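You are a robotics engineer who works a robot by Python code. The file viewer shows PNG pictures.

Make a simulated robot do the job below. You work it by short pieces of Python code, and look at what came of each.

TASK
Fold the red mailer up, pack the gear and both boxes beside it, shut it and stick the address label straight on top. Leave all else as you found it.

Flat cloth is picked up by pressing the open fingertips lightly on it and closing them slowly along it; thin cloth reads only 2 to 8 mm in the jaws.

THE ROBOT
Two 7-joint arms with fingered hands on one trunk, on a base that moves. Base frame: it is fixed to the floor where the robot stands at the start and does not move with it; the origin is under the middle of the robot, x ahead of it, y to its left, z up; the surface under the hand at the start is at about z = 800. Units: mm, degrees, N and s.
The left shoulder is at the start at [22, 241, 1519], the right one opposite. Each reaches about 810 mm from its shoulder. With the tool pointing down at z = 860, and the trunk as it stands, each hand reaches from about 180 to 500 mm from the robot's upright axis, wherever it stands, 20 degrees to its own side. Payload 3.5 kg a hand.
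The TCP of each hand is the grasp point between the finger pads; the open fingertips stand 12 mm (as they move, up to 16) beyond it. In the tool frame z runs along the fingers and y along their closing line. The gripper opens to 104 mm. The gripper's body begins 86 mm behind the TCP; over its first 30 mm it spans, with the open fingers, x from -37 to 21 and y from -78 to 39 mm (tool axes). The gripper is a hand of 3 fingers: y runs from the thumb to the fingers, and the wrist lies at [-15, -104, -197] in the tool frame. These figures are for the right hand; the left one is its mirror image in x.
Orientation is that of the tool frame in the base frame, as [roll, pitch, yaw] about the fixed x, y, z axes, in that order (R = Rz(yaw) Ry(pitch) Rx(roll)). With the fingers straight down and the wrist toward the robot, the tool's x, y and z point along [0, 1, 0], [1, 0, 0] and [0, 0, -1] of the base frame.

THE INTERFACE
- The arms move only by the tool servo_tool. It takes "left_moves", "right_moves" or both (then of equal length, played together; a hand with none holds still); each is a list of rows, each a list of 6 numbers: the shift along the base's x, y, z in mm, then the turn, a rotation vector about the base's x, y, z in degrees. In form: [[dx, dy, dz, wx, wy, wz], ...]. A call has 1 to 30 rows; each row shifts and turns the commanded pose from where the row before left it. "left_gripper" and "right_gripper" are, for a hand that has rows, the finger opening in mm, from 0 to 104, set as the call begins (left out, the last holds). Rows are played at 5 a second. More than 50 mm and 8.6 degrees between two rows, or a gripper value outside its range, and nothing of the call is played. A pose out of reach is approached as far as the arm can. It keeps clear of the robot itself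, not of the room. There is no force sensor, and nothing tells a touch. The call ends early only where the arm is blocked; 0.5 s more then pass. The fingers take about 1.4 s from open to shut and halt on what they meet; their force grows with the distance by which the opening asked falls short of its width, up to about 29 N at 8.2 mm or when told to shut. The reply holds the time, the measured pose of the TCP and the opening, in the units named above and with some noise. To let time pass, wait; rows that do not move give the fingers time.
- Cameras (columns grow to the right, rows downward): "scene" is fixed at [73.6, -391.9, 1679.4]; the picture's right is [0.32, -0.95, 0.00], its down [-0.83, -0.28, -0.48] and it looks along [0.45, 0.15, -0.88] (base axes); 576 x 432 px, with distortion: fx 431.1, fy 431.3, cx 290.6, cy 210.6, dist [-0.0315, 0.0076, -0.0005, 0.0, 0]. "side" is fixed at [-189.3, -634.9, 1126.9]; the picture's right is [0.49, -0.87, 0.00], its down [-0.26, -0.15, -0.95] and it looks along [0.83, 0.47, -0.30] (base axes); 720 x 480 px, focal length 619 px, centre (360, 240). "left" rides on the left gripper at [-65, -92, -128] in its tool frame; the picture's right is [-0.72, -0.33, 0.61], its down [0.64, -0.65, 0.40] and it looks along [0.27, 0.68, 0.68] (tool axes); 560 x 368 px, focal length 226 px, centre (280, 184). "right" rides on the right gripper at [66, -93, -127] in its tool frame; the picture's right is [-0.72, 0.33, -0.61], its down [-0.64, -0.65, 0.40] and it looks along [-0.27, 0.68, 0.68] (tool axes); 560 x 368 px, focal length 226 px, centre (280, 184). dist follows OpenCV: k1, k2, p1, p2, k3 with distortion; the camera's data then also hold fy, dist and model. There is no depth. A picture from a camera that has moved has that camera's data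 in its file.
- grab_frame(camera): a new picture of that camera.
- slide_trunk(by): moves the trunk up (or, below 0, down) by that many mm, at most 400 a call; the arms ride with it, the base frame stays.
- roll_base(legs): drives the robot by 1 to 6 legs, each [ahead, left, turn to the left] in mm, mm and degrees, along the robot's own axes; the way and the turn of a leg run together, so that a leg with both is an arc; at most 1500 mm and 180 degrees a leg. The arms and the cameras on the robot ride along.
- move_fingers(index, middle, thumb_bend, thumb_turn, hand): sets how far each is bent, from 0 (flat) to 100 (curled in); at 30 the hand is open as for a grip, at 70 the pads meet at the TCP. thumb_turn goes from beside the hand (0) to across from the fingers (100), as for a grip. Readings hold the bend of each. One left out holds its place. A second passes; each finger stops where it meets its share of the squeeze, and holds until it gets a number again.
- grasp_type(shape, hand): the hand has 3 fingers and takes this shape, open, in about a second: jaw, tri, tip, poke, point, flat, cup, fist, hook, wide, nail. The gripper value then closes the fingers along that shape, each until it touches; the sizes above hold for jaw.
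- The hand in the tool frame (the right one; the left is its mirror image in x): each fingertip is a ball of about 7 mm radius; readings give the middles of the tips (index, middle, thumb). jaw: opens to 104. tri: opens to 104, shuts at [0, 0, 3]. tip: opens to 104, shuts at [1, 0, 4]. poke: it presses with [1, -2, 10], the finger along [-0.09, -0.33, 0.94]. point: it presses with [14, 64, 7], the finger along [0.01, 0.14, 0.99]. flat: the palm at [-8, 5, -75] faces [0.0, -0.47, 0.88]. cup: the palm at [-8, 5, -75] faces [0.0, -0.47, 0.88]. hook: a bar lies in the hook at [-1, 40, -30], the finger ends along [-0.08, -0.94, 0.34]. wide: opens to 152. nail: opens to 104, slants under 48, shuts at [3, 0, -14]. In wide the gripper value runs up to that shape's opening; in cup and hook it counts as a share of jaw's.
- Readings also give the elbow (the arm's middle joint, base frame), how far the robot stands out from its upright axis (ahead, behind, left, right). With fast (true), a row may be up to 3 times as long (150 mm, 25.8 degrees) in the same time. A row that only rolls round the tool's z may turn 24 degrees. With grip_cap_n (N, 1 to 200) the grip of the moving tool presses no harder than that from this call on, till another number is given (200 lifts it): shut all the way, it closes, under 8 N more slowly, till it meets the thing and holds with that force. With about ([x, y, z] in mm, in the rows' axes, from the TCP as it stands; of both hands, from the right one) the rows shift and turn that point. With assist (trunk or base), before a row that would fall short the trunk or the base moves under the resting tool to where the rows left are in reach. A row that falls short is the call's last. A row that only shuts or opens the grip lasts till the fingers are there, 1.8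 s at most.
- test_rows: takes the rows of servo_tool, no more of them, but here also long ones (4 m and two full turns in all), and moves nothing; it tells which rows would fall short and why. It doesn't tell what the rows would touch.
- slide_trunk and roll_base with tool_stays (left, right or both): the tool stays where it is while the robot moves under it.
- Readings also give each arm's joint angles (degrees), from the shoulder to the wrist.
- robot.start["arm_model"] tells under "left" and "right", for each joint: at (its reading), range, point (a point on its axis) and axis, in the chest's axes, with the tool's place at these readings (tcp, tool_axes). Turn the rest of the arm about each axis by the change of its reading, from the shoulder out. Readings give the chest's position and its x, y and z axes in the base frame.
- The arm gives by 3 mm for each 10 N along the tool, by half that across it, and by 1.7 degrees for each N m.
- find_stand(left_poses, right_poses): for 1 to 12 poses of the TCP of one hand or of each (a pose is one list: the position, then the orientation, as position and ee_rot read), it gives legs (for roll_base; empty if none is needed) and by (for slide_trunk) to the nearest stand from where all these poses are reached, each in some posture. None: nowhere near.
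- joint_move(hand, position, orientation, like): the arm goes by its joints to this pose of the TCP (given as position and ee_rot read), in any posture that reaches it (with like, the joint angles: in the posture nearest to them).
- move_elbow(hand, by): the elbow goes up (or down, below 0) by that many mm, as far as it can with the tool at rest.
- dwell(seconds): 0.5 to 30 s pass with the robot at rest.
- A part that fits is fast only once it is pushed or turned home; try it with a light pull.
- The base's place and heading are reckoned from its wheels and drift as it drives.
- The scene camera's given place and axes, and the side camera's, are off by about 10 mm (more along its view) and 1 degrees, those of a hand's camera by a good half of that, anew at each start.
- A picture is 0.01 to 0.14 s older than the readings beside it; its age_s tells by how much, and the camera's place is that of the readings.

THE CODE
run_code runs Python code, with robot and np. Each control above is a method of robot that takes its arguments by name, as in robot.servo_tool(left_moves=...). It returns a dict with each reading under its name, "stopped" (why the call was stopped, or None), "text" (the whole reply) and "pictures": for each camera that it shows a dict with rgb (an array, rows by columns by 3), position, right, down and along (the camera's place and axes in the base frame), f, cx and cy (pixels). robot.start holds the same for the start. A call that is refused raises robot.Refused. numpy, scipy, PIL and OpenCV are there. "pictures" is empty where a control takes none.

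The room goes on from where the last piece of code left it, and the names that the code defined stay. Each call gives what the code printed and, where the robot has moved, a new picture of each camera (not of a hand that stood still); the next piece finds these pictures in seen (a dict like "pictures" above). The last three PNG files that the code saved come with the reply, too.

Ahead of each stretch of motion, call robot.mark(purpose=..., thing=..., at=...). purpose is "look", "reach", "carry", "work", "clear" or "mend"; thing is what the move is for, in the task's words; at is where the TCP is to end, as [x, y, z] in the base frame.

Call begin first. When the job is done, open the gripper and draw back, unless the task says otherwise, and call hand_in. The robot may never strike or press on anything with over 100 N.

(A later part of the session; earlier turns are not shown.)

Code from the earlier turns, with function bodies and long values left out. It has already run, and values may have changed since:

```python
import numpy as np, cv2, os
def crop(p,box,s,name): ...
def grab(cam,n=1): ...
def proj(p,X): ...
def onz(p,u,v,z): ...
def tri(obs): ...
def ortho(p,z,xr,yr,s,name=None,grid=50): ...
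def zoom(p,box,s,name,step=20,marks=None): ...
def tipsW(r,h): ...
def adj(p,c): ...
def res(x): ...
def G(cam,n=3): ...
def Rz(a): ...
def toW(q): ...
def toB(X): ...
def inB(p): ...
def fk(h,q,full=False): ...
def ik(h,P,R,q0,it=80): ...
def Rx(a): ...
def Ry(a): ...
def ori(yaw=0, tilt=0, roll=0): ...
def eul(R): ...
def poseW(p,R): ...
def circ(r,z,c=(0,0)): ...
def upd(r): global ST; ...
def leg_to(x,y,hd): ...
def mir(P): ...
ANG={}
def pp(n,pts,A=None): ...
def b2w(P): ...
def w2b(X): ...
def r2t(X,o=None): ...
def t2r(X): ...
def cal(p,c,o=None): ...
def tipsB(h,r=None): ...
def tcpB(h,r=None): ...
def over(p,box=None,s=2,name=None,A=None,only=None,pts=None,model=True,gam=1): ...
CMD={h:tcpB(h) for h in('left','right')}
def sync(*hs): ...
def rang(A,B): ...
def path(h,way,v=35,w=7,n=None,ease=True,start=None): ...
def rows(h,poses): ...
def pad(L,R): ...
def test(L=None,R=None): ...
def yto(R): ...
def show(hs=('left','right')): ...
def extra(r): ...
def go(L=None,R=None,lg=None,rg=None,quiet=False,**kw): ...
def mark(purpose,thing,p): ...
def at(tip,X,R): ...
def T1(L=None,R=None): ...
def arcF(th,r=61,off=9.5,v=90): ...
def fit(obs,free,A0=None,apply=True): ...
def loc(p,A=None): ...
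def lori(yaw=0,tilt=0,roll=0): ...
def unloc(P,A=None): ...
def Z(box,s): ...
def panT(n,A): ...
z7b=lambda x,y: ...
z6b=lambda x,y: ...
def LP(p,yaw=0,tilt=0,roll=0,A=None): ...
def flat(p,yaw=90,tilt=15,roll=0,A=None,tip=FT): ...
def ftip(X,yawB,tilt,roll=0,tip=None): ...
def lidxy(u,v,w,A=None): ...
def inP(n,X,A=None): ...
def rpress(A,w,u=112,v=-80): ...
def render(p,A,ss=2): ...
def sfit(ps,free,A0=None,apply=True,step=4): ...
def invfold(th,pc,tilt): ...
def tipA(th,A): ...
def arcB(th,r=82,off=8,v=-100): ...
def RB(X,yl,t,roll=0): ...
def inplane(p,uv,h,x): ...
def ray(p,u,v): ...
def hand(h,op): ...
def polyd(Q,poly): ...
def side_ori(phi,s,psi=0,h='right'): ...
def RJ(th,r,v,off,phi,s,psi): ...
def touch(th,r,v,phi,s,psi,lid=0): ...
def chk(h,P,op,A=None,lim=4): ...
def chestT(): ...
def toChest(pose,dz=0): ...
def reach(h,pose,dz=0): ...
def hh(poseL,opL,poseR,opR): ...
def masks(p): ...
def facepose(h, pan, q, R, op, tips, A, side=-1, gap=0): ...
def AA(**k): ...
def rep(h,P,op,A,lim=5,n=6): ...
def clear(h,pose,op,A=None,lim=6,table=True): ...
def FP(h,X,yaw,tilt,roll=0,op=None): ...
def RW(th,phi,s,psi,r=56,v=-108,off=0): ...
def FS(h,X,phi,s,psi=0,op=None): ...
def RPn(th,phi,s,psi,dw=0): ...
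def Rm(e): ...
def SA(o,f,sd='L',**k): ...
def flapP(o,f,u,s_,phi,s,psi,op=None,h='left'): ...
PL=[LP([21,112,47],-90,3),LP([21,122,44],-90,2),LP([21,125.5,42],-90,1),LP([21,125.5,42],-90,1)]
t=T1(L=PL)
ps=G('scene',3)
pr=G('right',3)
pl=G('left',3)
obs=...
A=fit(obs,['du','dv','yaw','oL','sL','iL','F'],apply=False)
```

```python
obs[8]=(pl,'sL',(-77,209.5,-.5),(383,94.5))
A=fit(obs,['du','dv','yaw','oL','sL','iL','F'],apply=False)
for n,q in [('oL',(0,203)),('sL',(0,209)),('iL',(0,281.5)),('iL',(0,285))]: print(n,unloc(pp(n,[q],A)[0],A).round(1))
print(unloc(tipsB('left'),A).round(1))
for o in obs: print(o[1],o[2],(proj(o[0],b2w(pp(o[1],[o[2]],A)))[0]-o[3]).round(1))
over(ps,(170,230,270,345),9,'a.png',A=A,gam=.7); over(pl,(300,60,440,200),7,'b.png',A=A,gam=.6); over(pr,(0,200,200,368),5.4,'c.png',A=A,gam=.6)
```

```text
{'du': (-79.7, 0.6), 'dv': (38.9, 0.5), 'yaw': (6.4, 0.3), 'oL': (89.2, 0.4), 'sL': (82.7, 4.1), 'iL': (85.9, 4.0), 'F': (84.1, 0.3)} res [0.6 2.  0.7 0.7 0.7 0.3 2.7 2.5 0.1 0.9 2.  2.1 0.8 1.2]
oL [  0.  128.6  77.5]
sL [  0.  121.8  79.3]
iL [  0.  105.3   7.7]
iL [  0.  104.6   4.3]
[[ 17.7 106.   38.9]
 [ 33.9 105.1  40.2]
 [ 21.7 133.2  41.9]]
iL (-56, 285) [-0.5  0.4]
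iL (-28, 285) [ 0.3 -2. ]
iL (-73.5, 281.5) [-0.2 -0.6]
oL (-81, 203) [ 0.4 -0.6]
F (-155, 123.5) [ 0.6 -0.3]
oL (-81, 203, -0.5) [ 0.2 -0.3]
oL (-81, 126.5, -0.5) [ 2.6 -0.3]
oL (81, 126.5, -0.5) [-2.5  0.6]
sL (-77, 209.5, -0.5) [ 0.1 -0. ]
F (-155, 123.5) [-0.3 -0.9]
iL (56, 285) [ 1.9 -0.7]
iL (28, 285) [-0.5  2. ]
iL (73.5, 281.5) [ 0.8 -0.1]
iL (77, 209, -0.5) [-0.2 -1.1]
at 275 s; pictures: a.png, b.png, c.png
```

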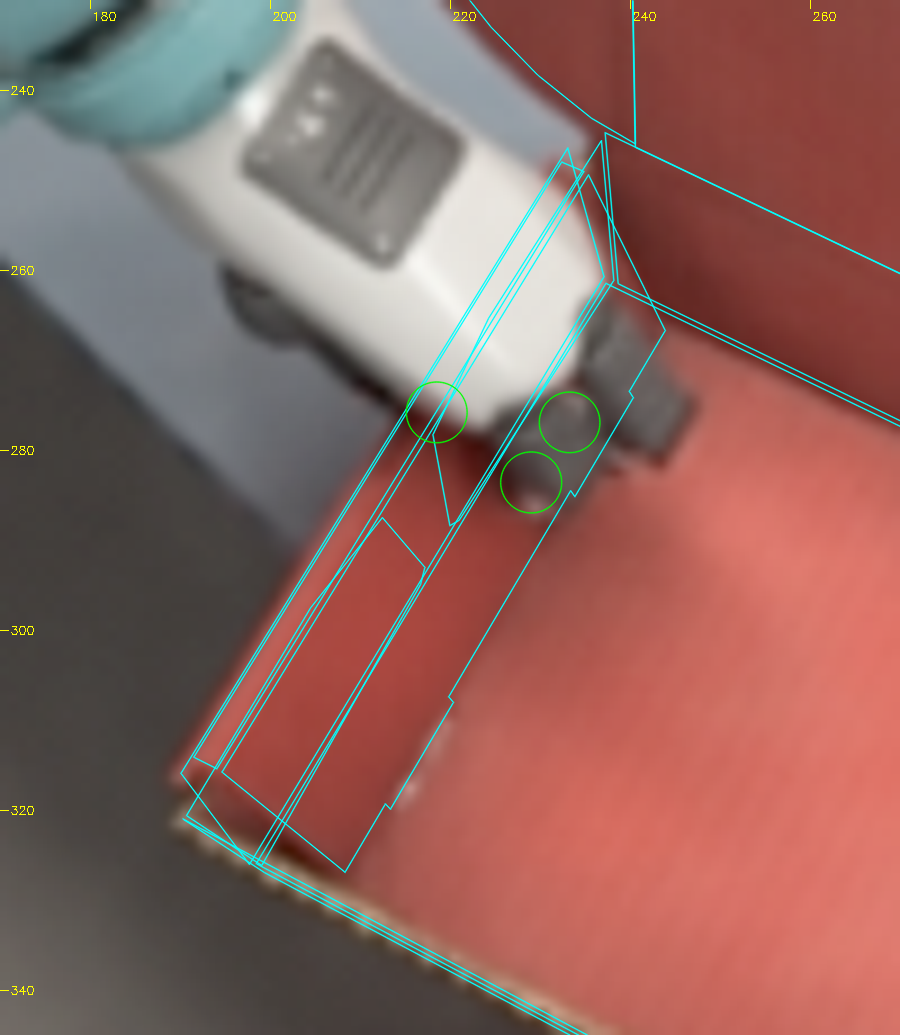

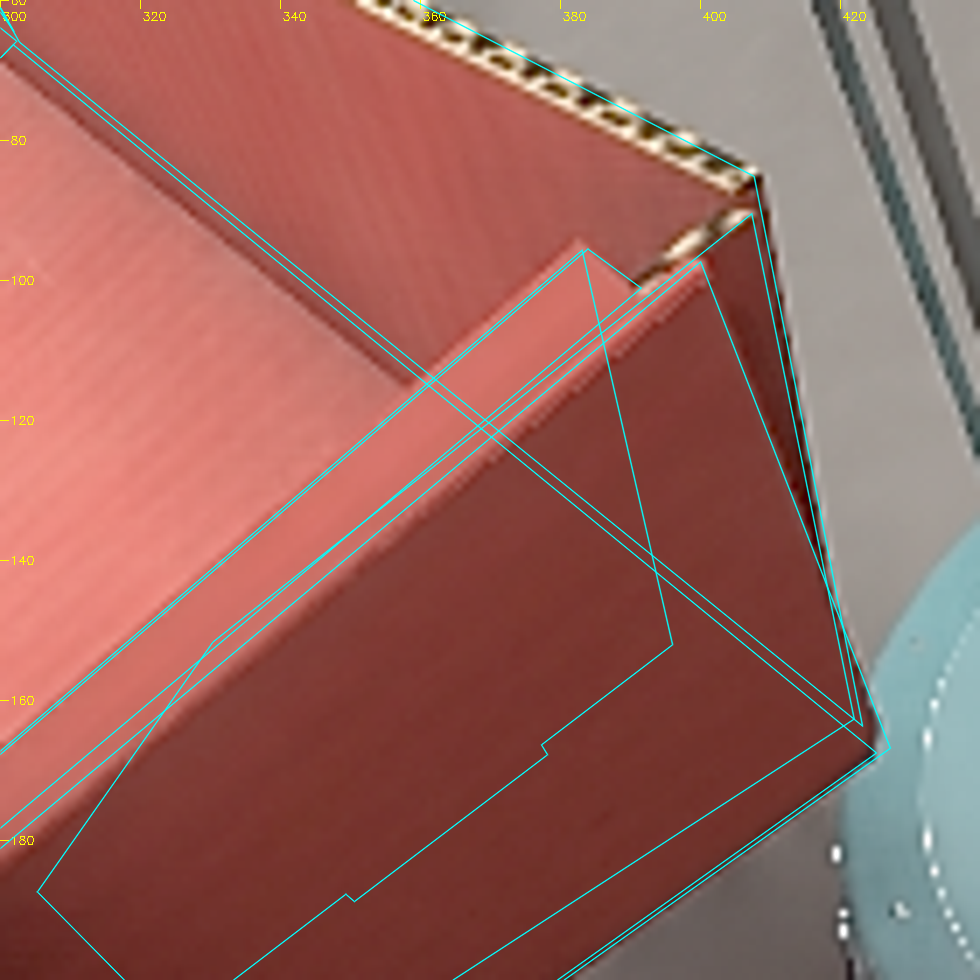

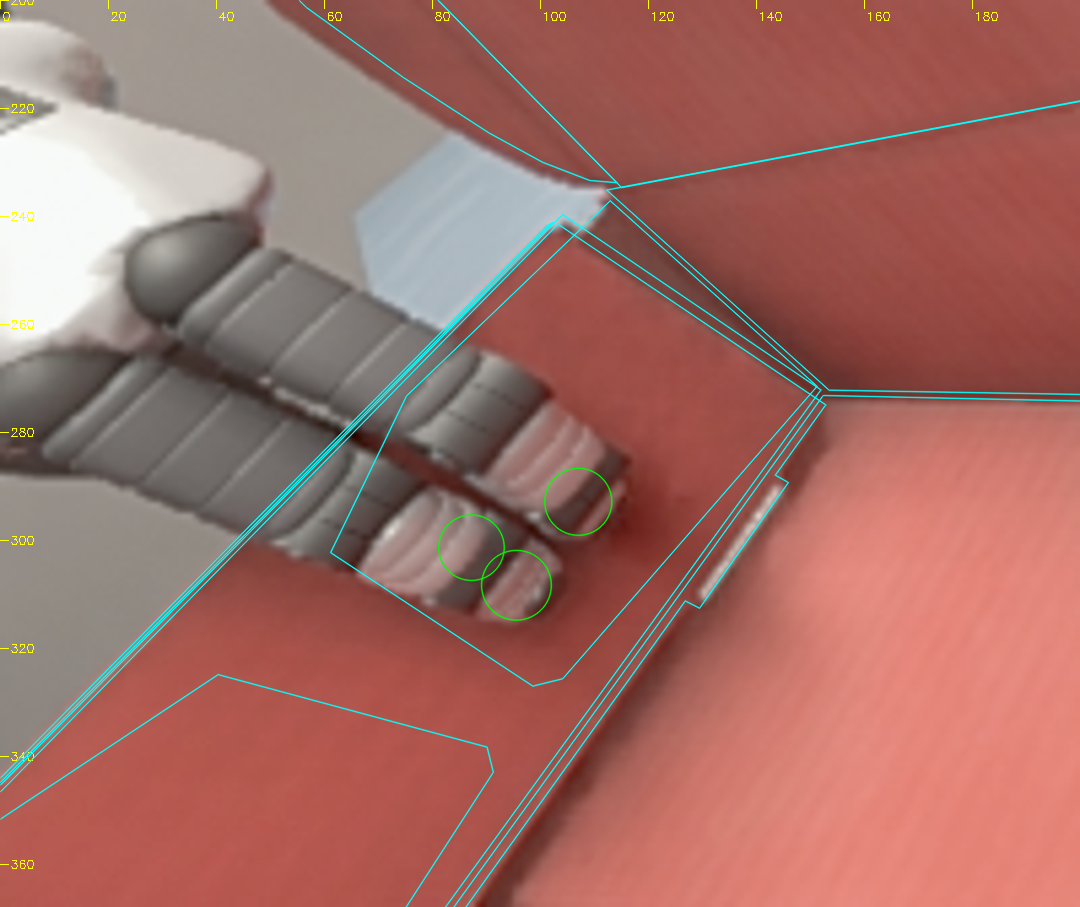

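```python
ANG.update(du=-79.7,dv=38.9,yaw=6.9,oL=89,sL=83,iL=86,F=84)
p,R=CMD['left']; th_=np.array([0,-10.7,1]); X=p+R@th_
PL=[at(th_,X+[0,0,.3*k],ori(yto(R)[0],1+3*k,0)) for k in (1,2,3)]
mark('work','red mailer: press the left inner wall out against the ears',PL[-1][0]); r=go(L=PL+[PL[-1]],lg=0); show(['right'])
print([l for l in r['text'].split('\n') if l.split(':')[0] not in r])
pr=G('right',2); ps=G('scene',2); over(pr,(0,200,200,368),5.4,'c.png',model=False,gam=.6); over(ps,(170,230,270,345),9,'a.png',model=False,gam=.7)
print(unloc(tipsB('left')))
```

```text
left tcp [-70.62 163.6   44.1 ] ytr [-82.27   9.8   -0.2 ] err [ 3.91 -1.14 -0.46] 0.49 open 16.5 q [55.3, 57.7, -92.0, 102.0, -69.9, 28.7, 111.6]
   tips [[-83.0, 148.0, 43.6], [-57.8, 151.0, 44.7], [-75.1, 174.0, 41.7]] tool [[-14.4, 13.5, 2.9], [11.0, 14.1, 1.8], [-3.0, -11.2, 0.5]] [64.0, 66.0, 65.0, 100.0]
chest [-398.04   -9.54  484.6 ] pitch 4.0 t 276.1
right tcp [ 21.89 -62.25  60.1 ] ytr [ 4.33 -1.66 71.47] err [-1.91  2.9   3.51] 0.65 open 0.2 q [9.8, 18.6, -22.8, 78.4, 100.7, -37.1, -10.5]
   tips [[24.5, -57.0, 65.2], [24.5, -62.6, 51.2], [12.8, -60.6, 61.1]] tool [[6.5, 2.8, 3.1], [-8.5, 2.8, 2.3], [1.4, -9.0, 2.0]] [70.0, 71.0, 68.0, 100.0]
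chest [-398.04   -9.54  484.6 ] pitch 4.0 t 276.1
[]
[[  9.78 108.71  43.59]
 [ 35.19 108.66  44.69]
 [ 20.83 133.61  41.71]]
at 276 s; pictures: scene, left, side, c.png, a.png
```

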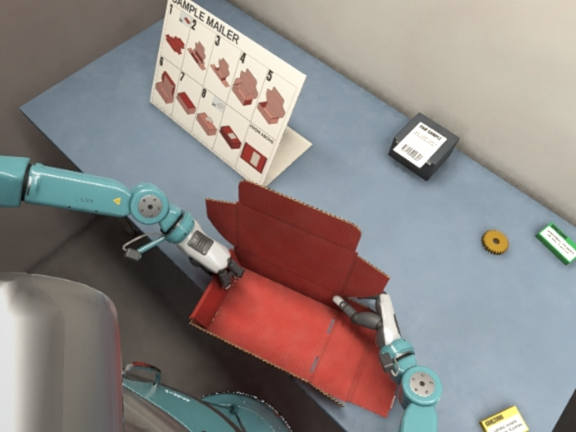

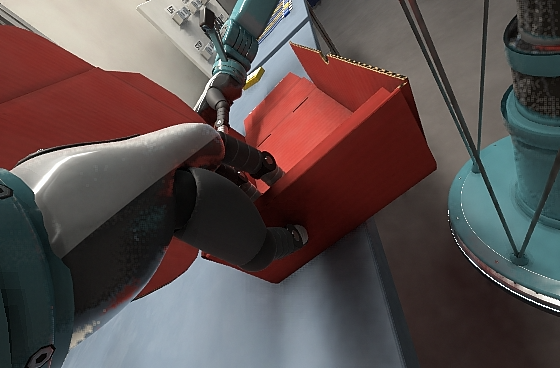

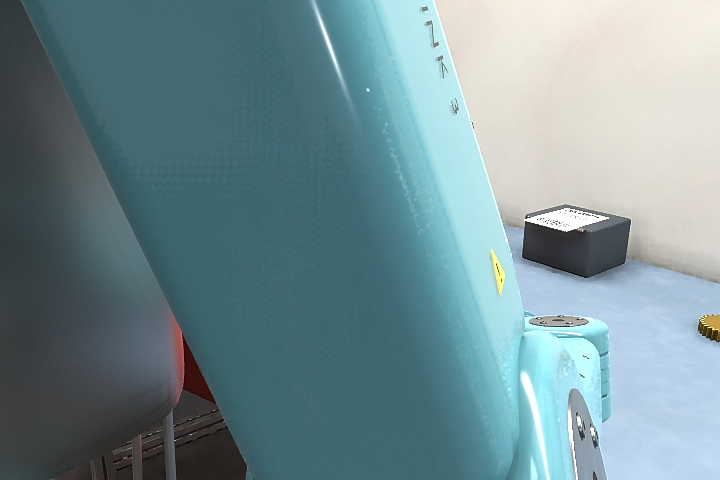

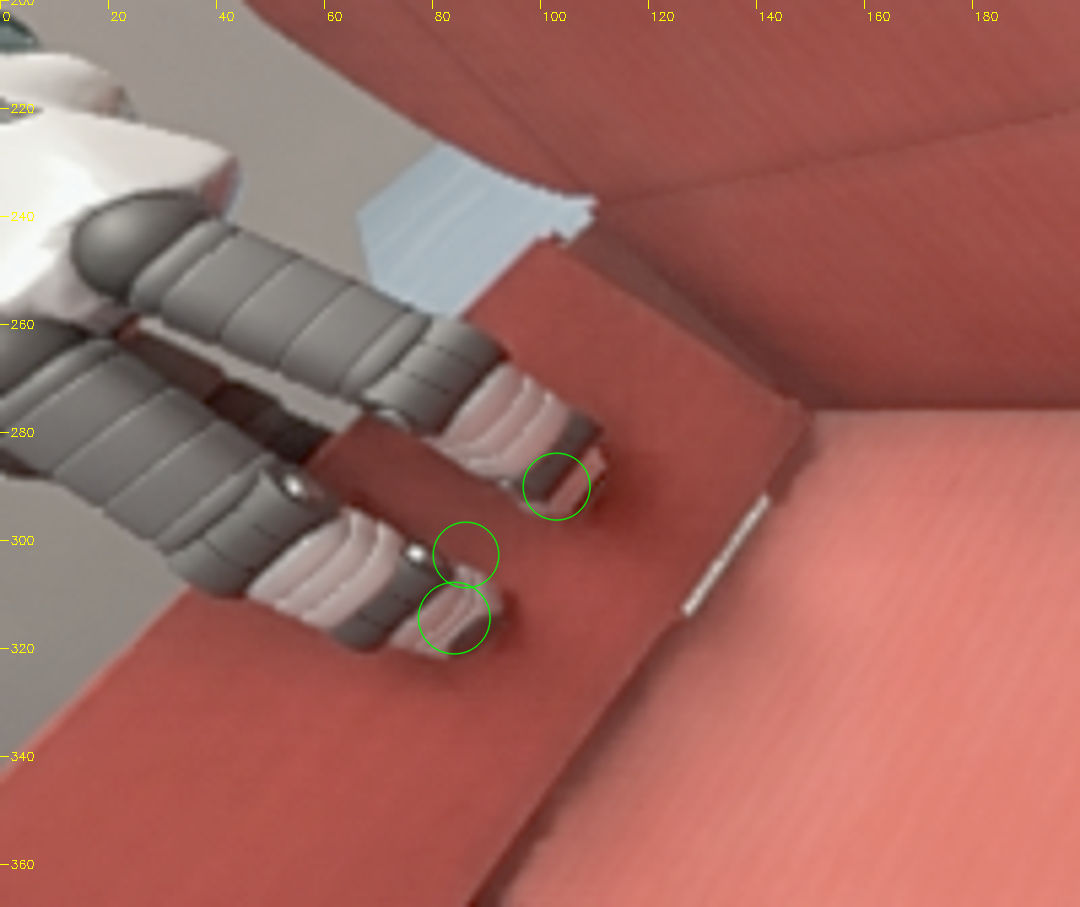

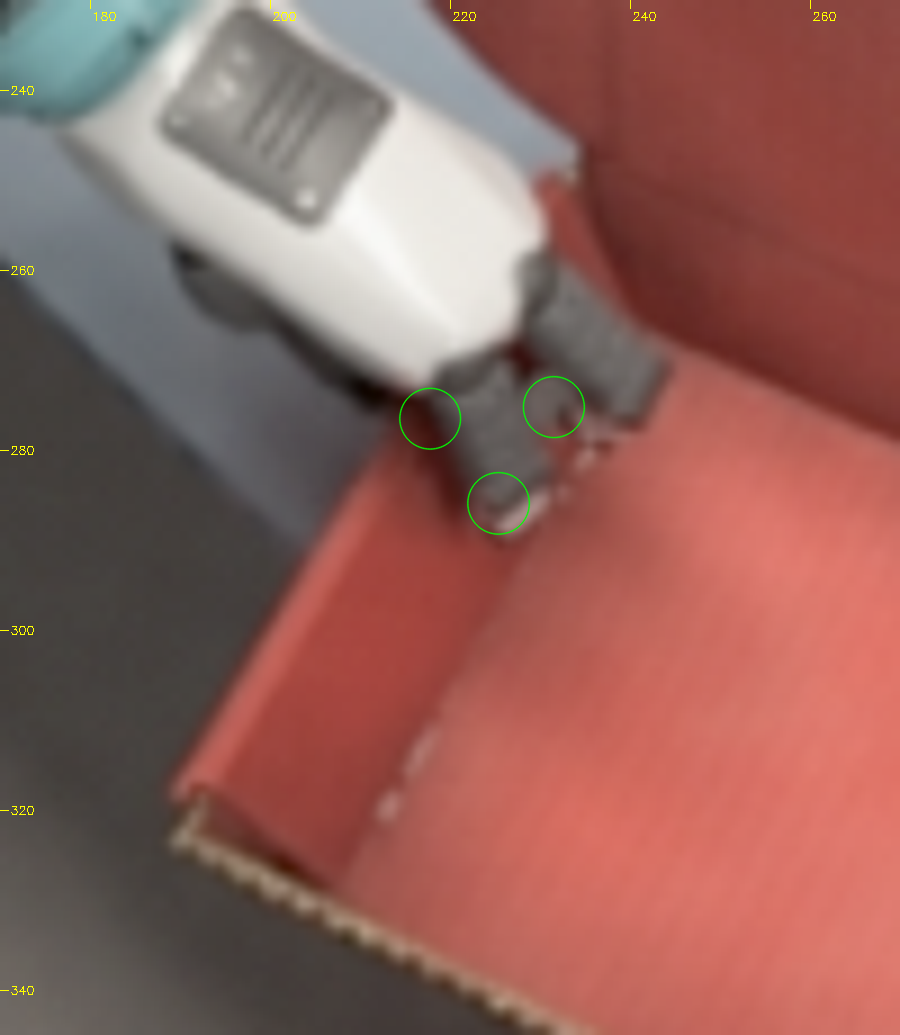

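```python
pl=G('left',5); pr=G('right',5); ps=G('scene',5)
obs=[(pl,'oL',(-81,126.5,-.5),(437,168))]
over(pl,(365,60,445,130),12,'a.png',model=False,gam=.6)
over(pl,(185,235,295,295),9,'b.png',model=False,gam=.6)
over(pr,(85,225,165,325),10,'c.png',model=False,gam=.5)
```

```text
at 276 s; pictures: a.png, b.png, c.png
```

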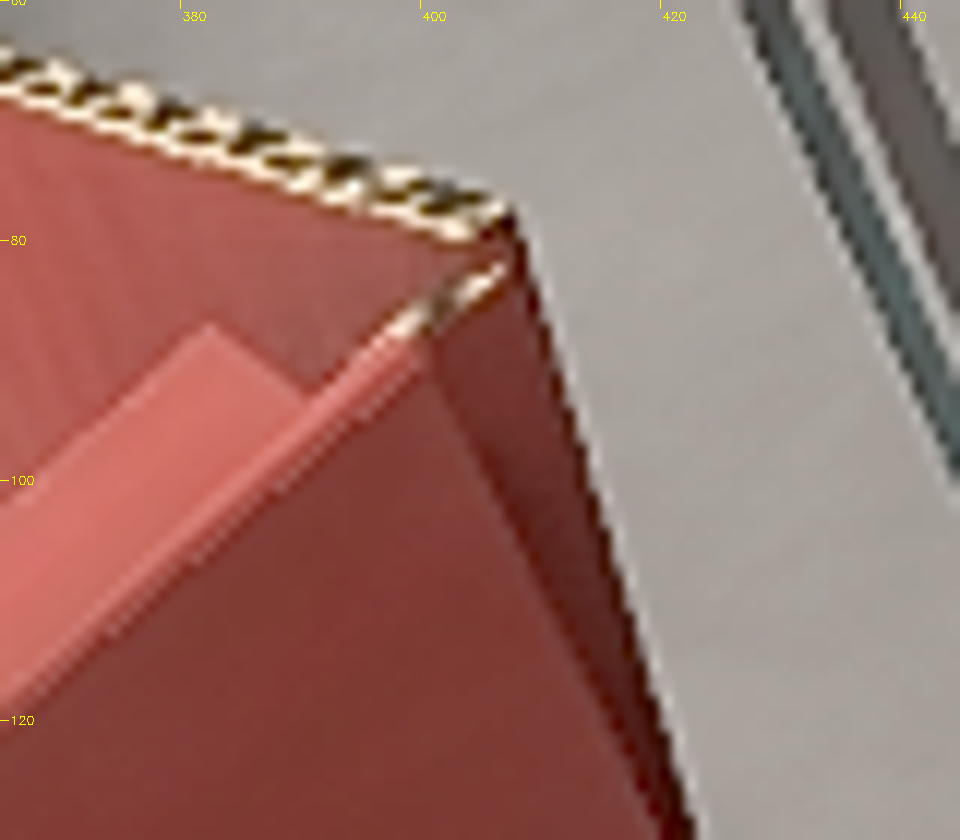

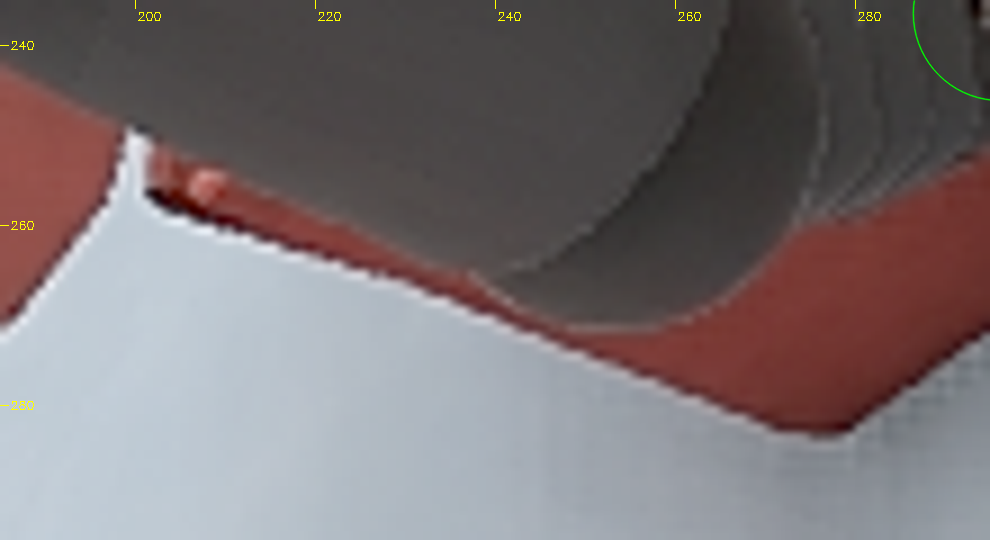

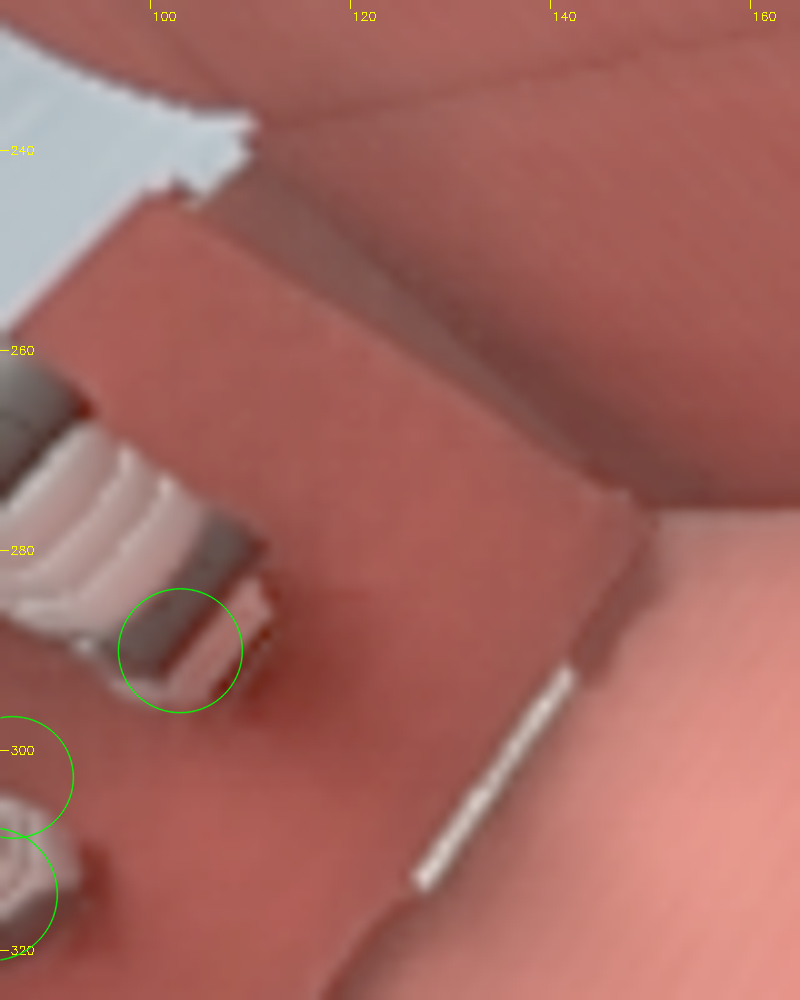

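```python
A0=AA()
obs=[(pl,'oL',(-79.5,203,-.7),(400.3,89.5)),(pl,'F',(-155,123.5,-.7),(408,77.5)),(pl,'oL',(79.5,126.5,-.7),(277.5,283.5)),(pl,'oL',(-79.5,126.5,-.7),(437,168)),(pr,'base',(79,100,1.7),(160,276.2))]
obs=obs[:4]
A=fit(obs,['du','dv','yaw','oL','F'],apply=False)
X0=pp('oL',[(-77,203,1.)],A)[0]; Rl=panT('base',A)[0]
print('start',proj(pl,b2w(X0)))
for tl in (-15,0,15,30,45,60):
    d=Rl@np.array([0,-np.cos(np.radians(tl)),np.sin(np.radians(tl))]); a,b=proj(pl,b2w(np.array([X0,X0+6*d])))
    print(tl,(b-a).round(1),round(np.degrees(np.arctan2(*(a-b)[::-1])),1))
over(pl,(340,50,460,190),7,'a.png',A=A,gam=.6)
```

```text
{'du': (-81.6, 0.6), 'dv': (37.6, 0.4), 'yaw': (8.0, 0.3), 'oL': (88.3, 0.5), 'F': (84.8, 0.3)} res [0.3 0.6 0.4 0.5]
start [[394.11  92.42]]
-15 [-5.3 -0.5] 5.7
0 [-6.6 -2.7] 22.2
15 [-7.5 -4.7] 32.1
30 [-7.9 -6.4] 39.1
45 [-7.8 -7.8] 44.9
60 [-7.2 -8.6] 50.3
at 276 s; pictures: a.png
```

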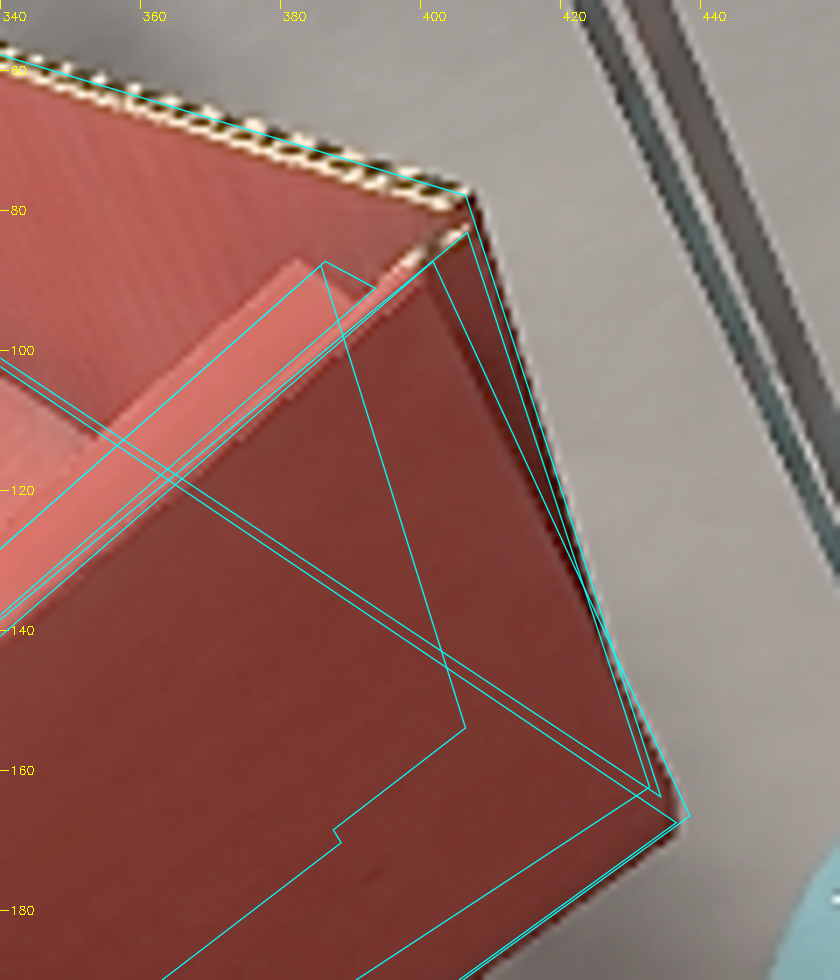

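```python
ANG.update(du=-81,dv=38,yaw=7.7,oL=89,sL=63,iL=105,F=84.5)
PL=[LP([19,117,43],-90,5),LP([19,113.5,35],-90,-3),LP([19,113,26],-90,-9),LP([19,113,19.5],-90,-13)]
for P in PL[1:]: rep('left',P,30,ANG,lim=8)
P2=[LP([19,118,18.5],-90,-13),LP([19,121.5,18],-90,-13)]
rep('left',P2[-1],12,ANG,lim=8)
t=T1(L=PL+P2); print(t)
if 'every row' in t:
    mark('work','red mailer: press the left inner wall out at its foot',P2[-1][0]); go(L=PL,lg=30); print(unloc(tipsB('left')))
    r=go(L=P2+[P2[-1]]*4,lg=0); show(['right']); print(unloc(tipsB('left')))
    pr=G('right',3); ps=G('scene',2); pl=G('left',3); over(pr,(0,200,200,368),5.4,'c.png',model=False,gam=.6); over(ps,(170,230,270,345),9,'a.png',model=False,gam=.7); over(pl,(200,40,480,300),4,'b.png',model=False,gam=.6)
```

```text
[ 19. 114.  35.] reach 392 {'tT-oL': 1.2, 't-oL': 2.4, 'tT-eBL': 5.2, 't-eBL': 6.6, 't-sL': 7.7} 
   [ 19. 113.  26.] reach 394 {'tT-oL': 0.8, 't-oL': 1.4, 't-sL': 2.7, 'tT-eBL': 4.8, 't-eBL': 5.5, 'iT-iL': 7.6} 
   [ 19. 113.  20.] reach 398 {'t-oL': -1.6, 't-sL': -1.5, 'tT-oL': 0.8, 'iT-base': 2.2, 'mT-base': 2.2, 't-eBL': 3.7} 
   [ 19. 122.  18.] reach 397 {'i-iL': -6.6, 'm-iL': -6.6, 'mT-iL': -4.6, 'iT-iL': -4.6, 'tT-oL': 0.6, 't-oL': 1.6} 
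every row is in reach
left tcp [-74.78 151.53  20.3 ] ytr [-82.28 -13.2    0.1 ] err [ 2.53 -1.    0.8 ] 0.22 open 31.4 q [68.4, 44.8, -106.5, 104.6, -111.1, 40.0, 161.7]
   tips [[-75.5, 128.9, 10.0], [-61.4, 131.7, 11.5], [-77.4, 176.1, 23.3]] tool [[-3.8, 24.1, 4.9], [10.6, 22.9, 3.7], [0.7, -24.7, 2.7]] [57.0, 58.0, 58.0, 100.0]
chest [-400.03   -9.81  486.3 ] pitch 4.0 t 277.4
[[ 17.6   89.33  10.02]
 [ 31.99  90.22  11.49]
 [ 22.07 136.33  23.31]]
left tcp [-77.15 158.57  18.7 ] ytr [-82.3 -13.2   0. ] err [ 1.3  -2.38  0.7 ] 0.2 open 14.6 q [68.1, 46.1, -106.7, 104.7, -110.5, 39.5, 160.2]
   tips [[-81.2, 146.8, 12.7], [-65.0, 148.2, 12.9], [-79.6, 166.6, 19.2]] tool [[-5.6, 12.2, 3.3], [10.7, 12.9, 2.9], [-1.4, -8.2, 1.4]] [68.0, 67.0, 66.0, 100.0]
chest [-399.86   -9.66  486.3 ] pitch 4.0 t 279.2
right tcp [ 22.54 -66.31  59.4 ] ytr [ 4.24 -1.58 71.26] err [-1.27 -1.16  2.81] 0.61 open 0.2 q [9.9, 18.8, -22.6, 78.2, 100.8, -37.2, -10.7]
   tips [[26.3, -59.1, 64.8], [26.4, -66.5, 47.7], [14.0, -64.5, 60.2]] tool [[7.5, 4.1, 4.8], [-11.1, 4.2, 3.3], [1.3, -8.4, 2.1]] [69.0, 71.0, 69.0, 100.0]
chest [-399.86   -9.66  486.3 ] pitch 4.0 t 279.2
[[ 14.37 107.85  12.7 ]
 [ 30.67 107.07  12.93]
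 [ 18.57 127.27  19.21]]
at 279 s; pictures: scene, left, side, c.png, a.png, b.png
```

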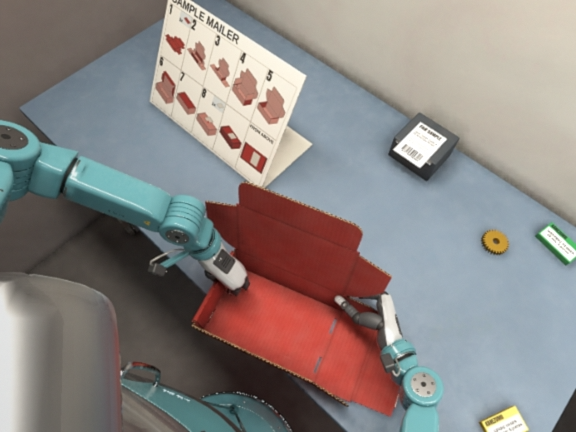

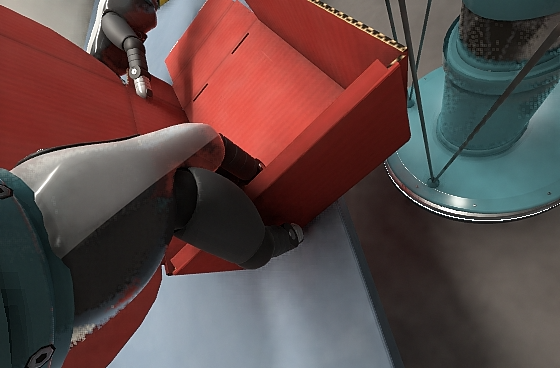

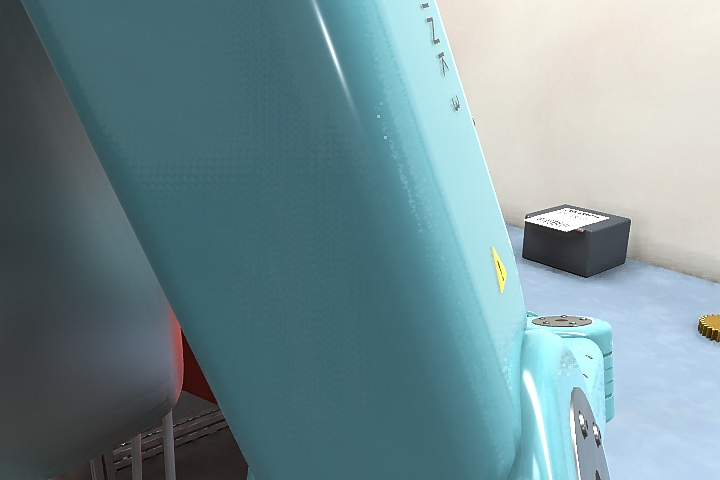

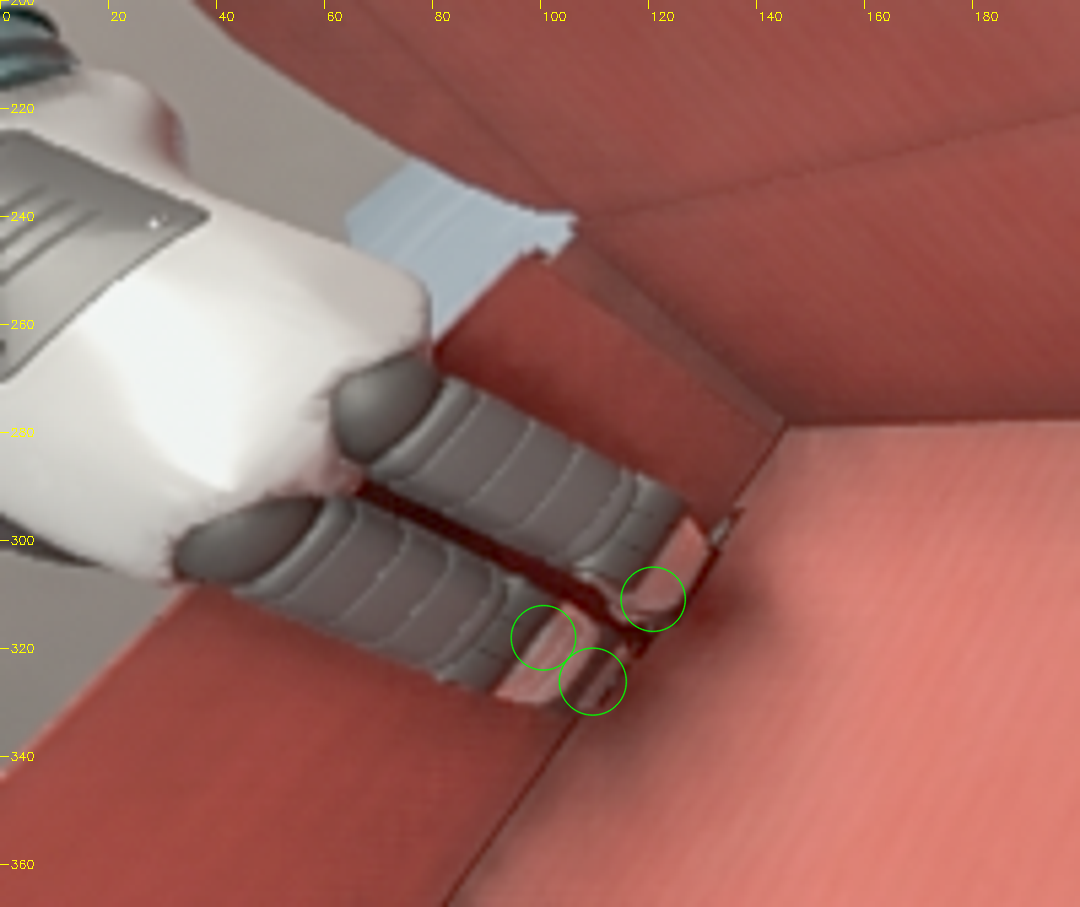

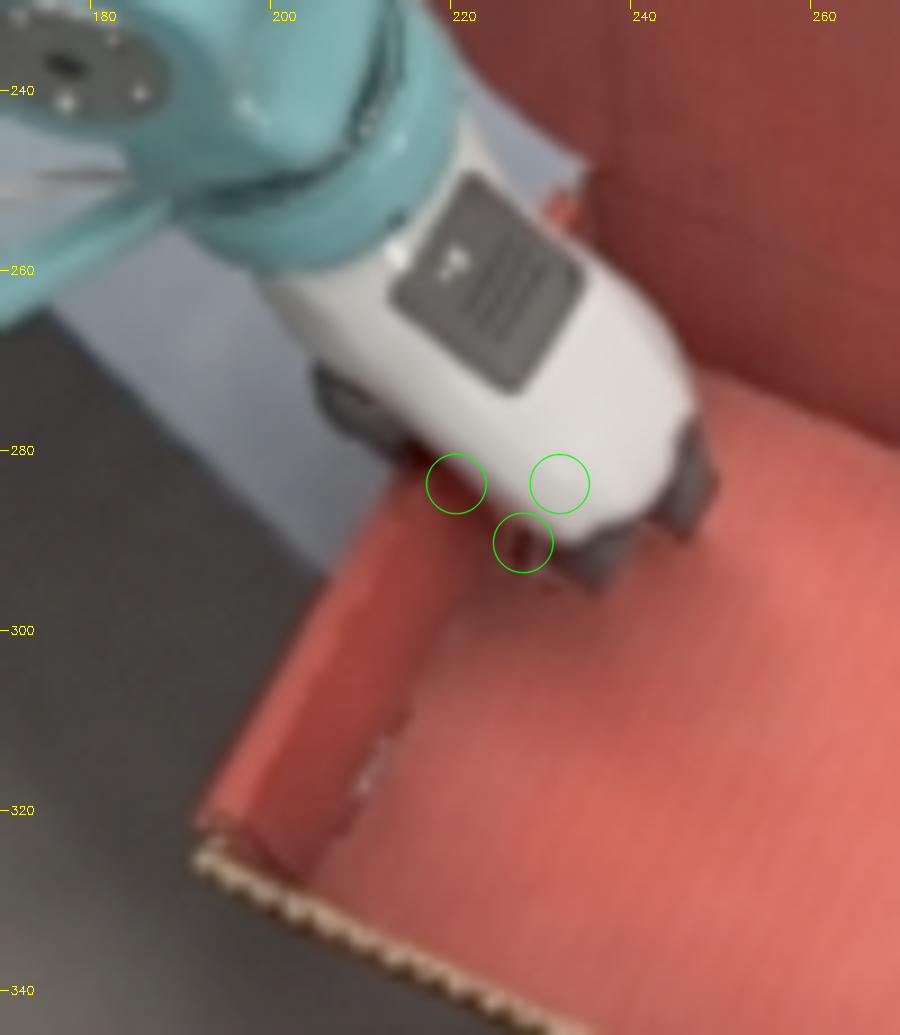

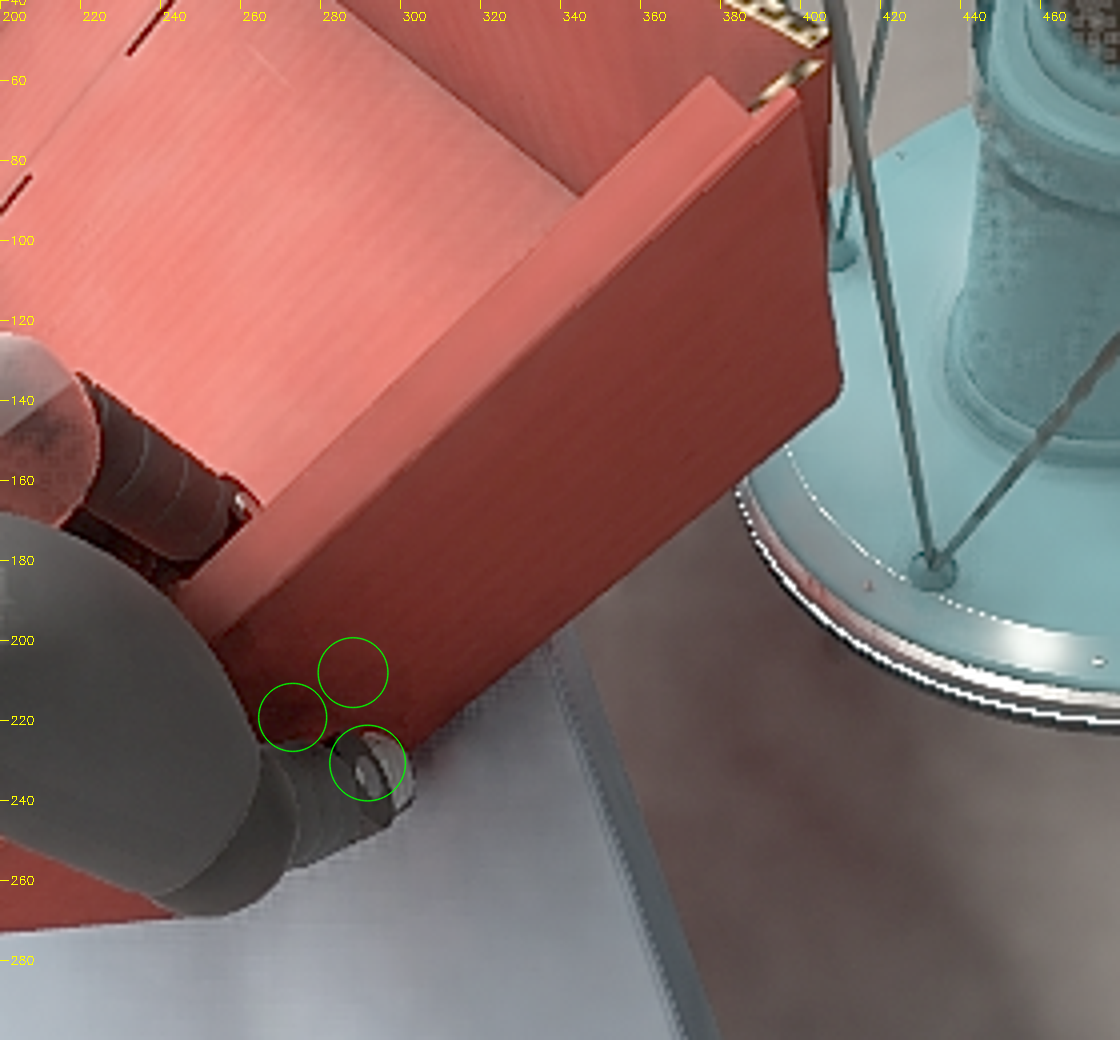

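```python
print(r['text'])
over(pl,(360,35,420,85),15,'a.png',model=False,gam=.6)
over(pr,(110,265,160,335),13,'c.png',model=False,gam=.5)
obs=[(pl,'oL',(-79.5,203,-.7),(399.5,66)),(pl,'F',(-155,123.5,-.7),(407.5,48)),(pl,'oL',(-79.5,126.5,-.7),(410.5,138)),(pl,'oL',(0,126.5,-.7),(303,228)),(pr,'base',(79,118,1.7),(146,279.2)),(ps,'F',(-155,123.5),(192.5,325))]
A=fit(obs[:3]+obs[4:],['du','dv','yaw','oL','F'],apply=False)
X0=pp('oL',[(-77,203,1.)],A)[0]; Rl=panT('base',A)[0]
print('start',proj(pl,b2w(X0)))
for tl in (-15,0,15,30,45,60):
    d=Rl@np.array([0,-np.cos(np.radians(tl)),np.sin(np.radians(tl))]); a,b=proj(pl,b2w(np.array([X0,X0+6*d])))
    print(tl,(b-a).round(1),round(np.degrees(np.arctan2(*(a-b)[::-1])),1))
```

```text
clock: 279.2
left_position: [302.3, -163.6, 819.7]
left_ee_rot: [-166.8, 0.0, -5.5]
left_opening: 14.6
left_shape: jaw
left_bend: [68.0, 67.0, 66.0, 100.0]
left_fingertips: [[-5.6, 12.2, 3.3], [10.7, 12.9, 2.9], [-1.4, -8.2, 1.4]]
left_joint angles: [68.1, 46.1, -106.7, 104.7, -110.5, 39.5, 160.2]
left_elbow: [264.7, 128.6, 1178.4]
right_position: [348.0, -405.3, 860.4]
right_ee_rot: [-175.1, -71.2, 76.4]
right_opening: 0.2
right_shape: jaw
right_bend: [69.0, 71.0, 69.0, 100.0]
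right_fingertips: [[7.5, 4.1, 4.8], [-11.1, 4.2, 3.3], [1.3, -8.4, 2.1]]
right_joint angles: [9.9, 18.8, -22.6, 78.2, 100.8, -37.2, -10.7]
right_elbow: [-44.5, -586.1, 998.5]
left joints allow a turn about the tool's z of: [290.0, -10.0]
trunk travel left (down, up): [-381.0, 373.0]
robot x, y, heading: [-73.4, -245.5, -12.6]
stands out: [496.0, 240.0, 510.0, 396.0]
chest position: [-50.3, -253.7, 1287.3]
chest axes: [[0.9729, -0.2196, -0.0716], [0.2202, 0.9755, -0.0001], [0.0699, -0.0157, 0.9974]]
{'du': (-75.9, 1.1), 'dv': (39.0, 1.1), 'yaw': (12.4, 0.6), 'oL': (89.9, 0.3), 'F': (85.1, 0.3)} res [0.3 0.2 2.2 1.  1.7]
start [[391.76  68.9 ]]
-15 [-9.6 -2.9] 17.1
0 [-10.5  -5.5] 27.7
15 [-10.7  -7.8] 36.0
30 [-10.2  -9.6] 43.1
45 [ -9.  -10.8] 50.1
60 [ -7.1 -11.3] 57.6
at 279 s; pictures: a.png, c.png
```

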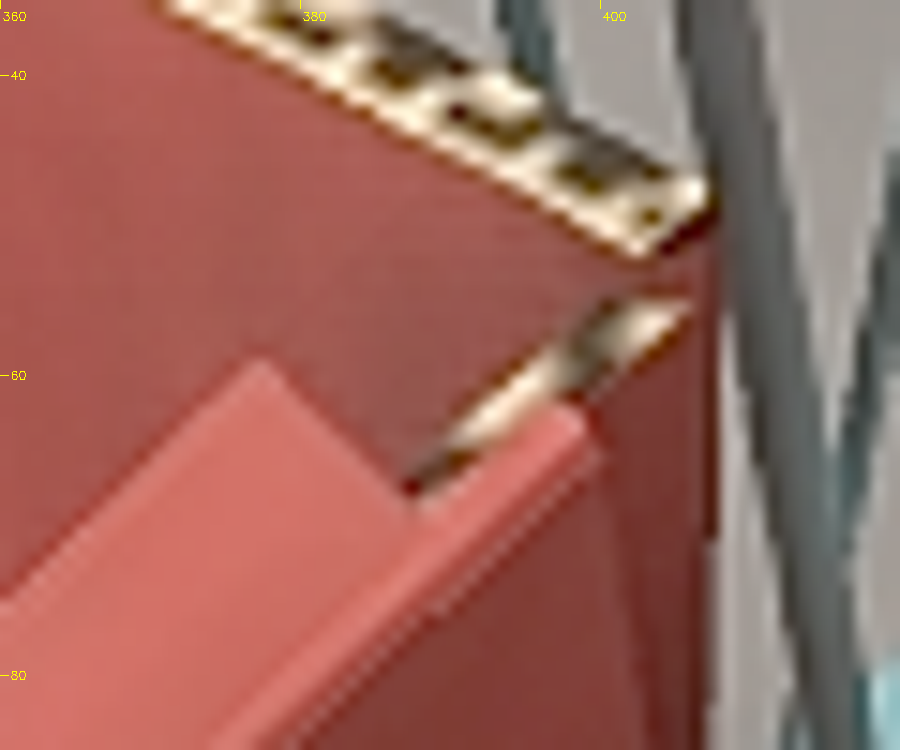

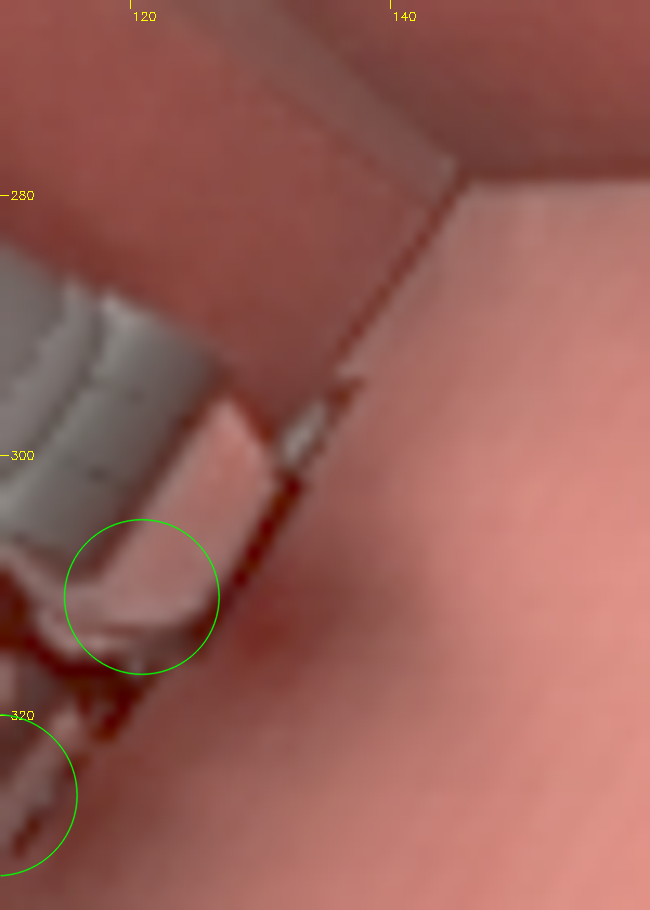

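```python
p,R=CMD['left']
PL=[(p-[0,0,d],R) for d in (1.2,2.4,3.4,3.4)]
mark('work','red mailer: press the left inner wall down into its slots',PL[-1][0])
r=go(L=PL,lg=0,grip_cap_n=9); print(unloc(tipsB('left')))
pr=G('right',3); pl=G('left',3)
over(pl,(355,30,425,95),13,'a.png',model=False,gam=.6)
over(pr,(110,265,160,335),13,'c.png',model=False,gam=.5)
```

```text
left tcp [-75.56 159.67  18.2 ] ytr [-82.28 -13.     0.1 ] err [ 2.89 -1.28  3.6 ] 0.1 open 11.5 q [67.9, 46.1, -106.6, 104.6, -110.8, 39.2, 160.2]
   tips [[-79.6, 147.9, 12.2], [-63.1, 150.6, 11.6], [-78.0, 168.2, 18.4]] tool [[-5.6, 12.2, 3.3], [11.1, 11.9, 4.0], [-1.3, -8.6, 1.8]] [67.0, 67.0, 67.0, 100.0]
chest [-400.13   -9.83  486.4 ] pitch 4.0 t 280.4
[[ 16.11 108.69  12.23]
 [ 32.81 109.14  11.64]
 [ 20.4  128.62  18.38]]
at 280 s; pictures: scene, side, a.png, c.png
```

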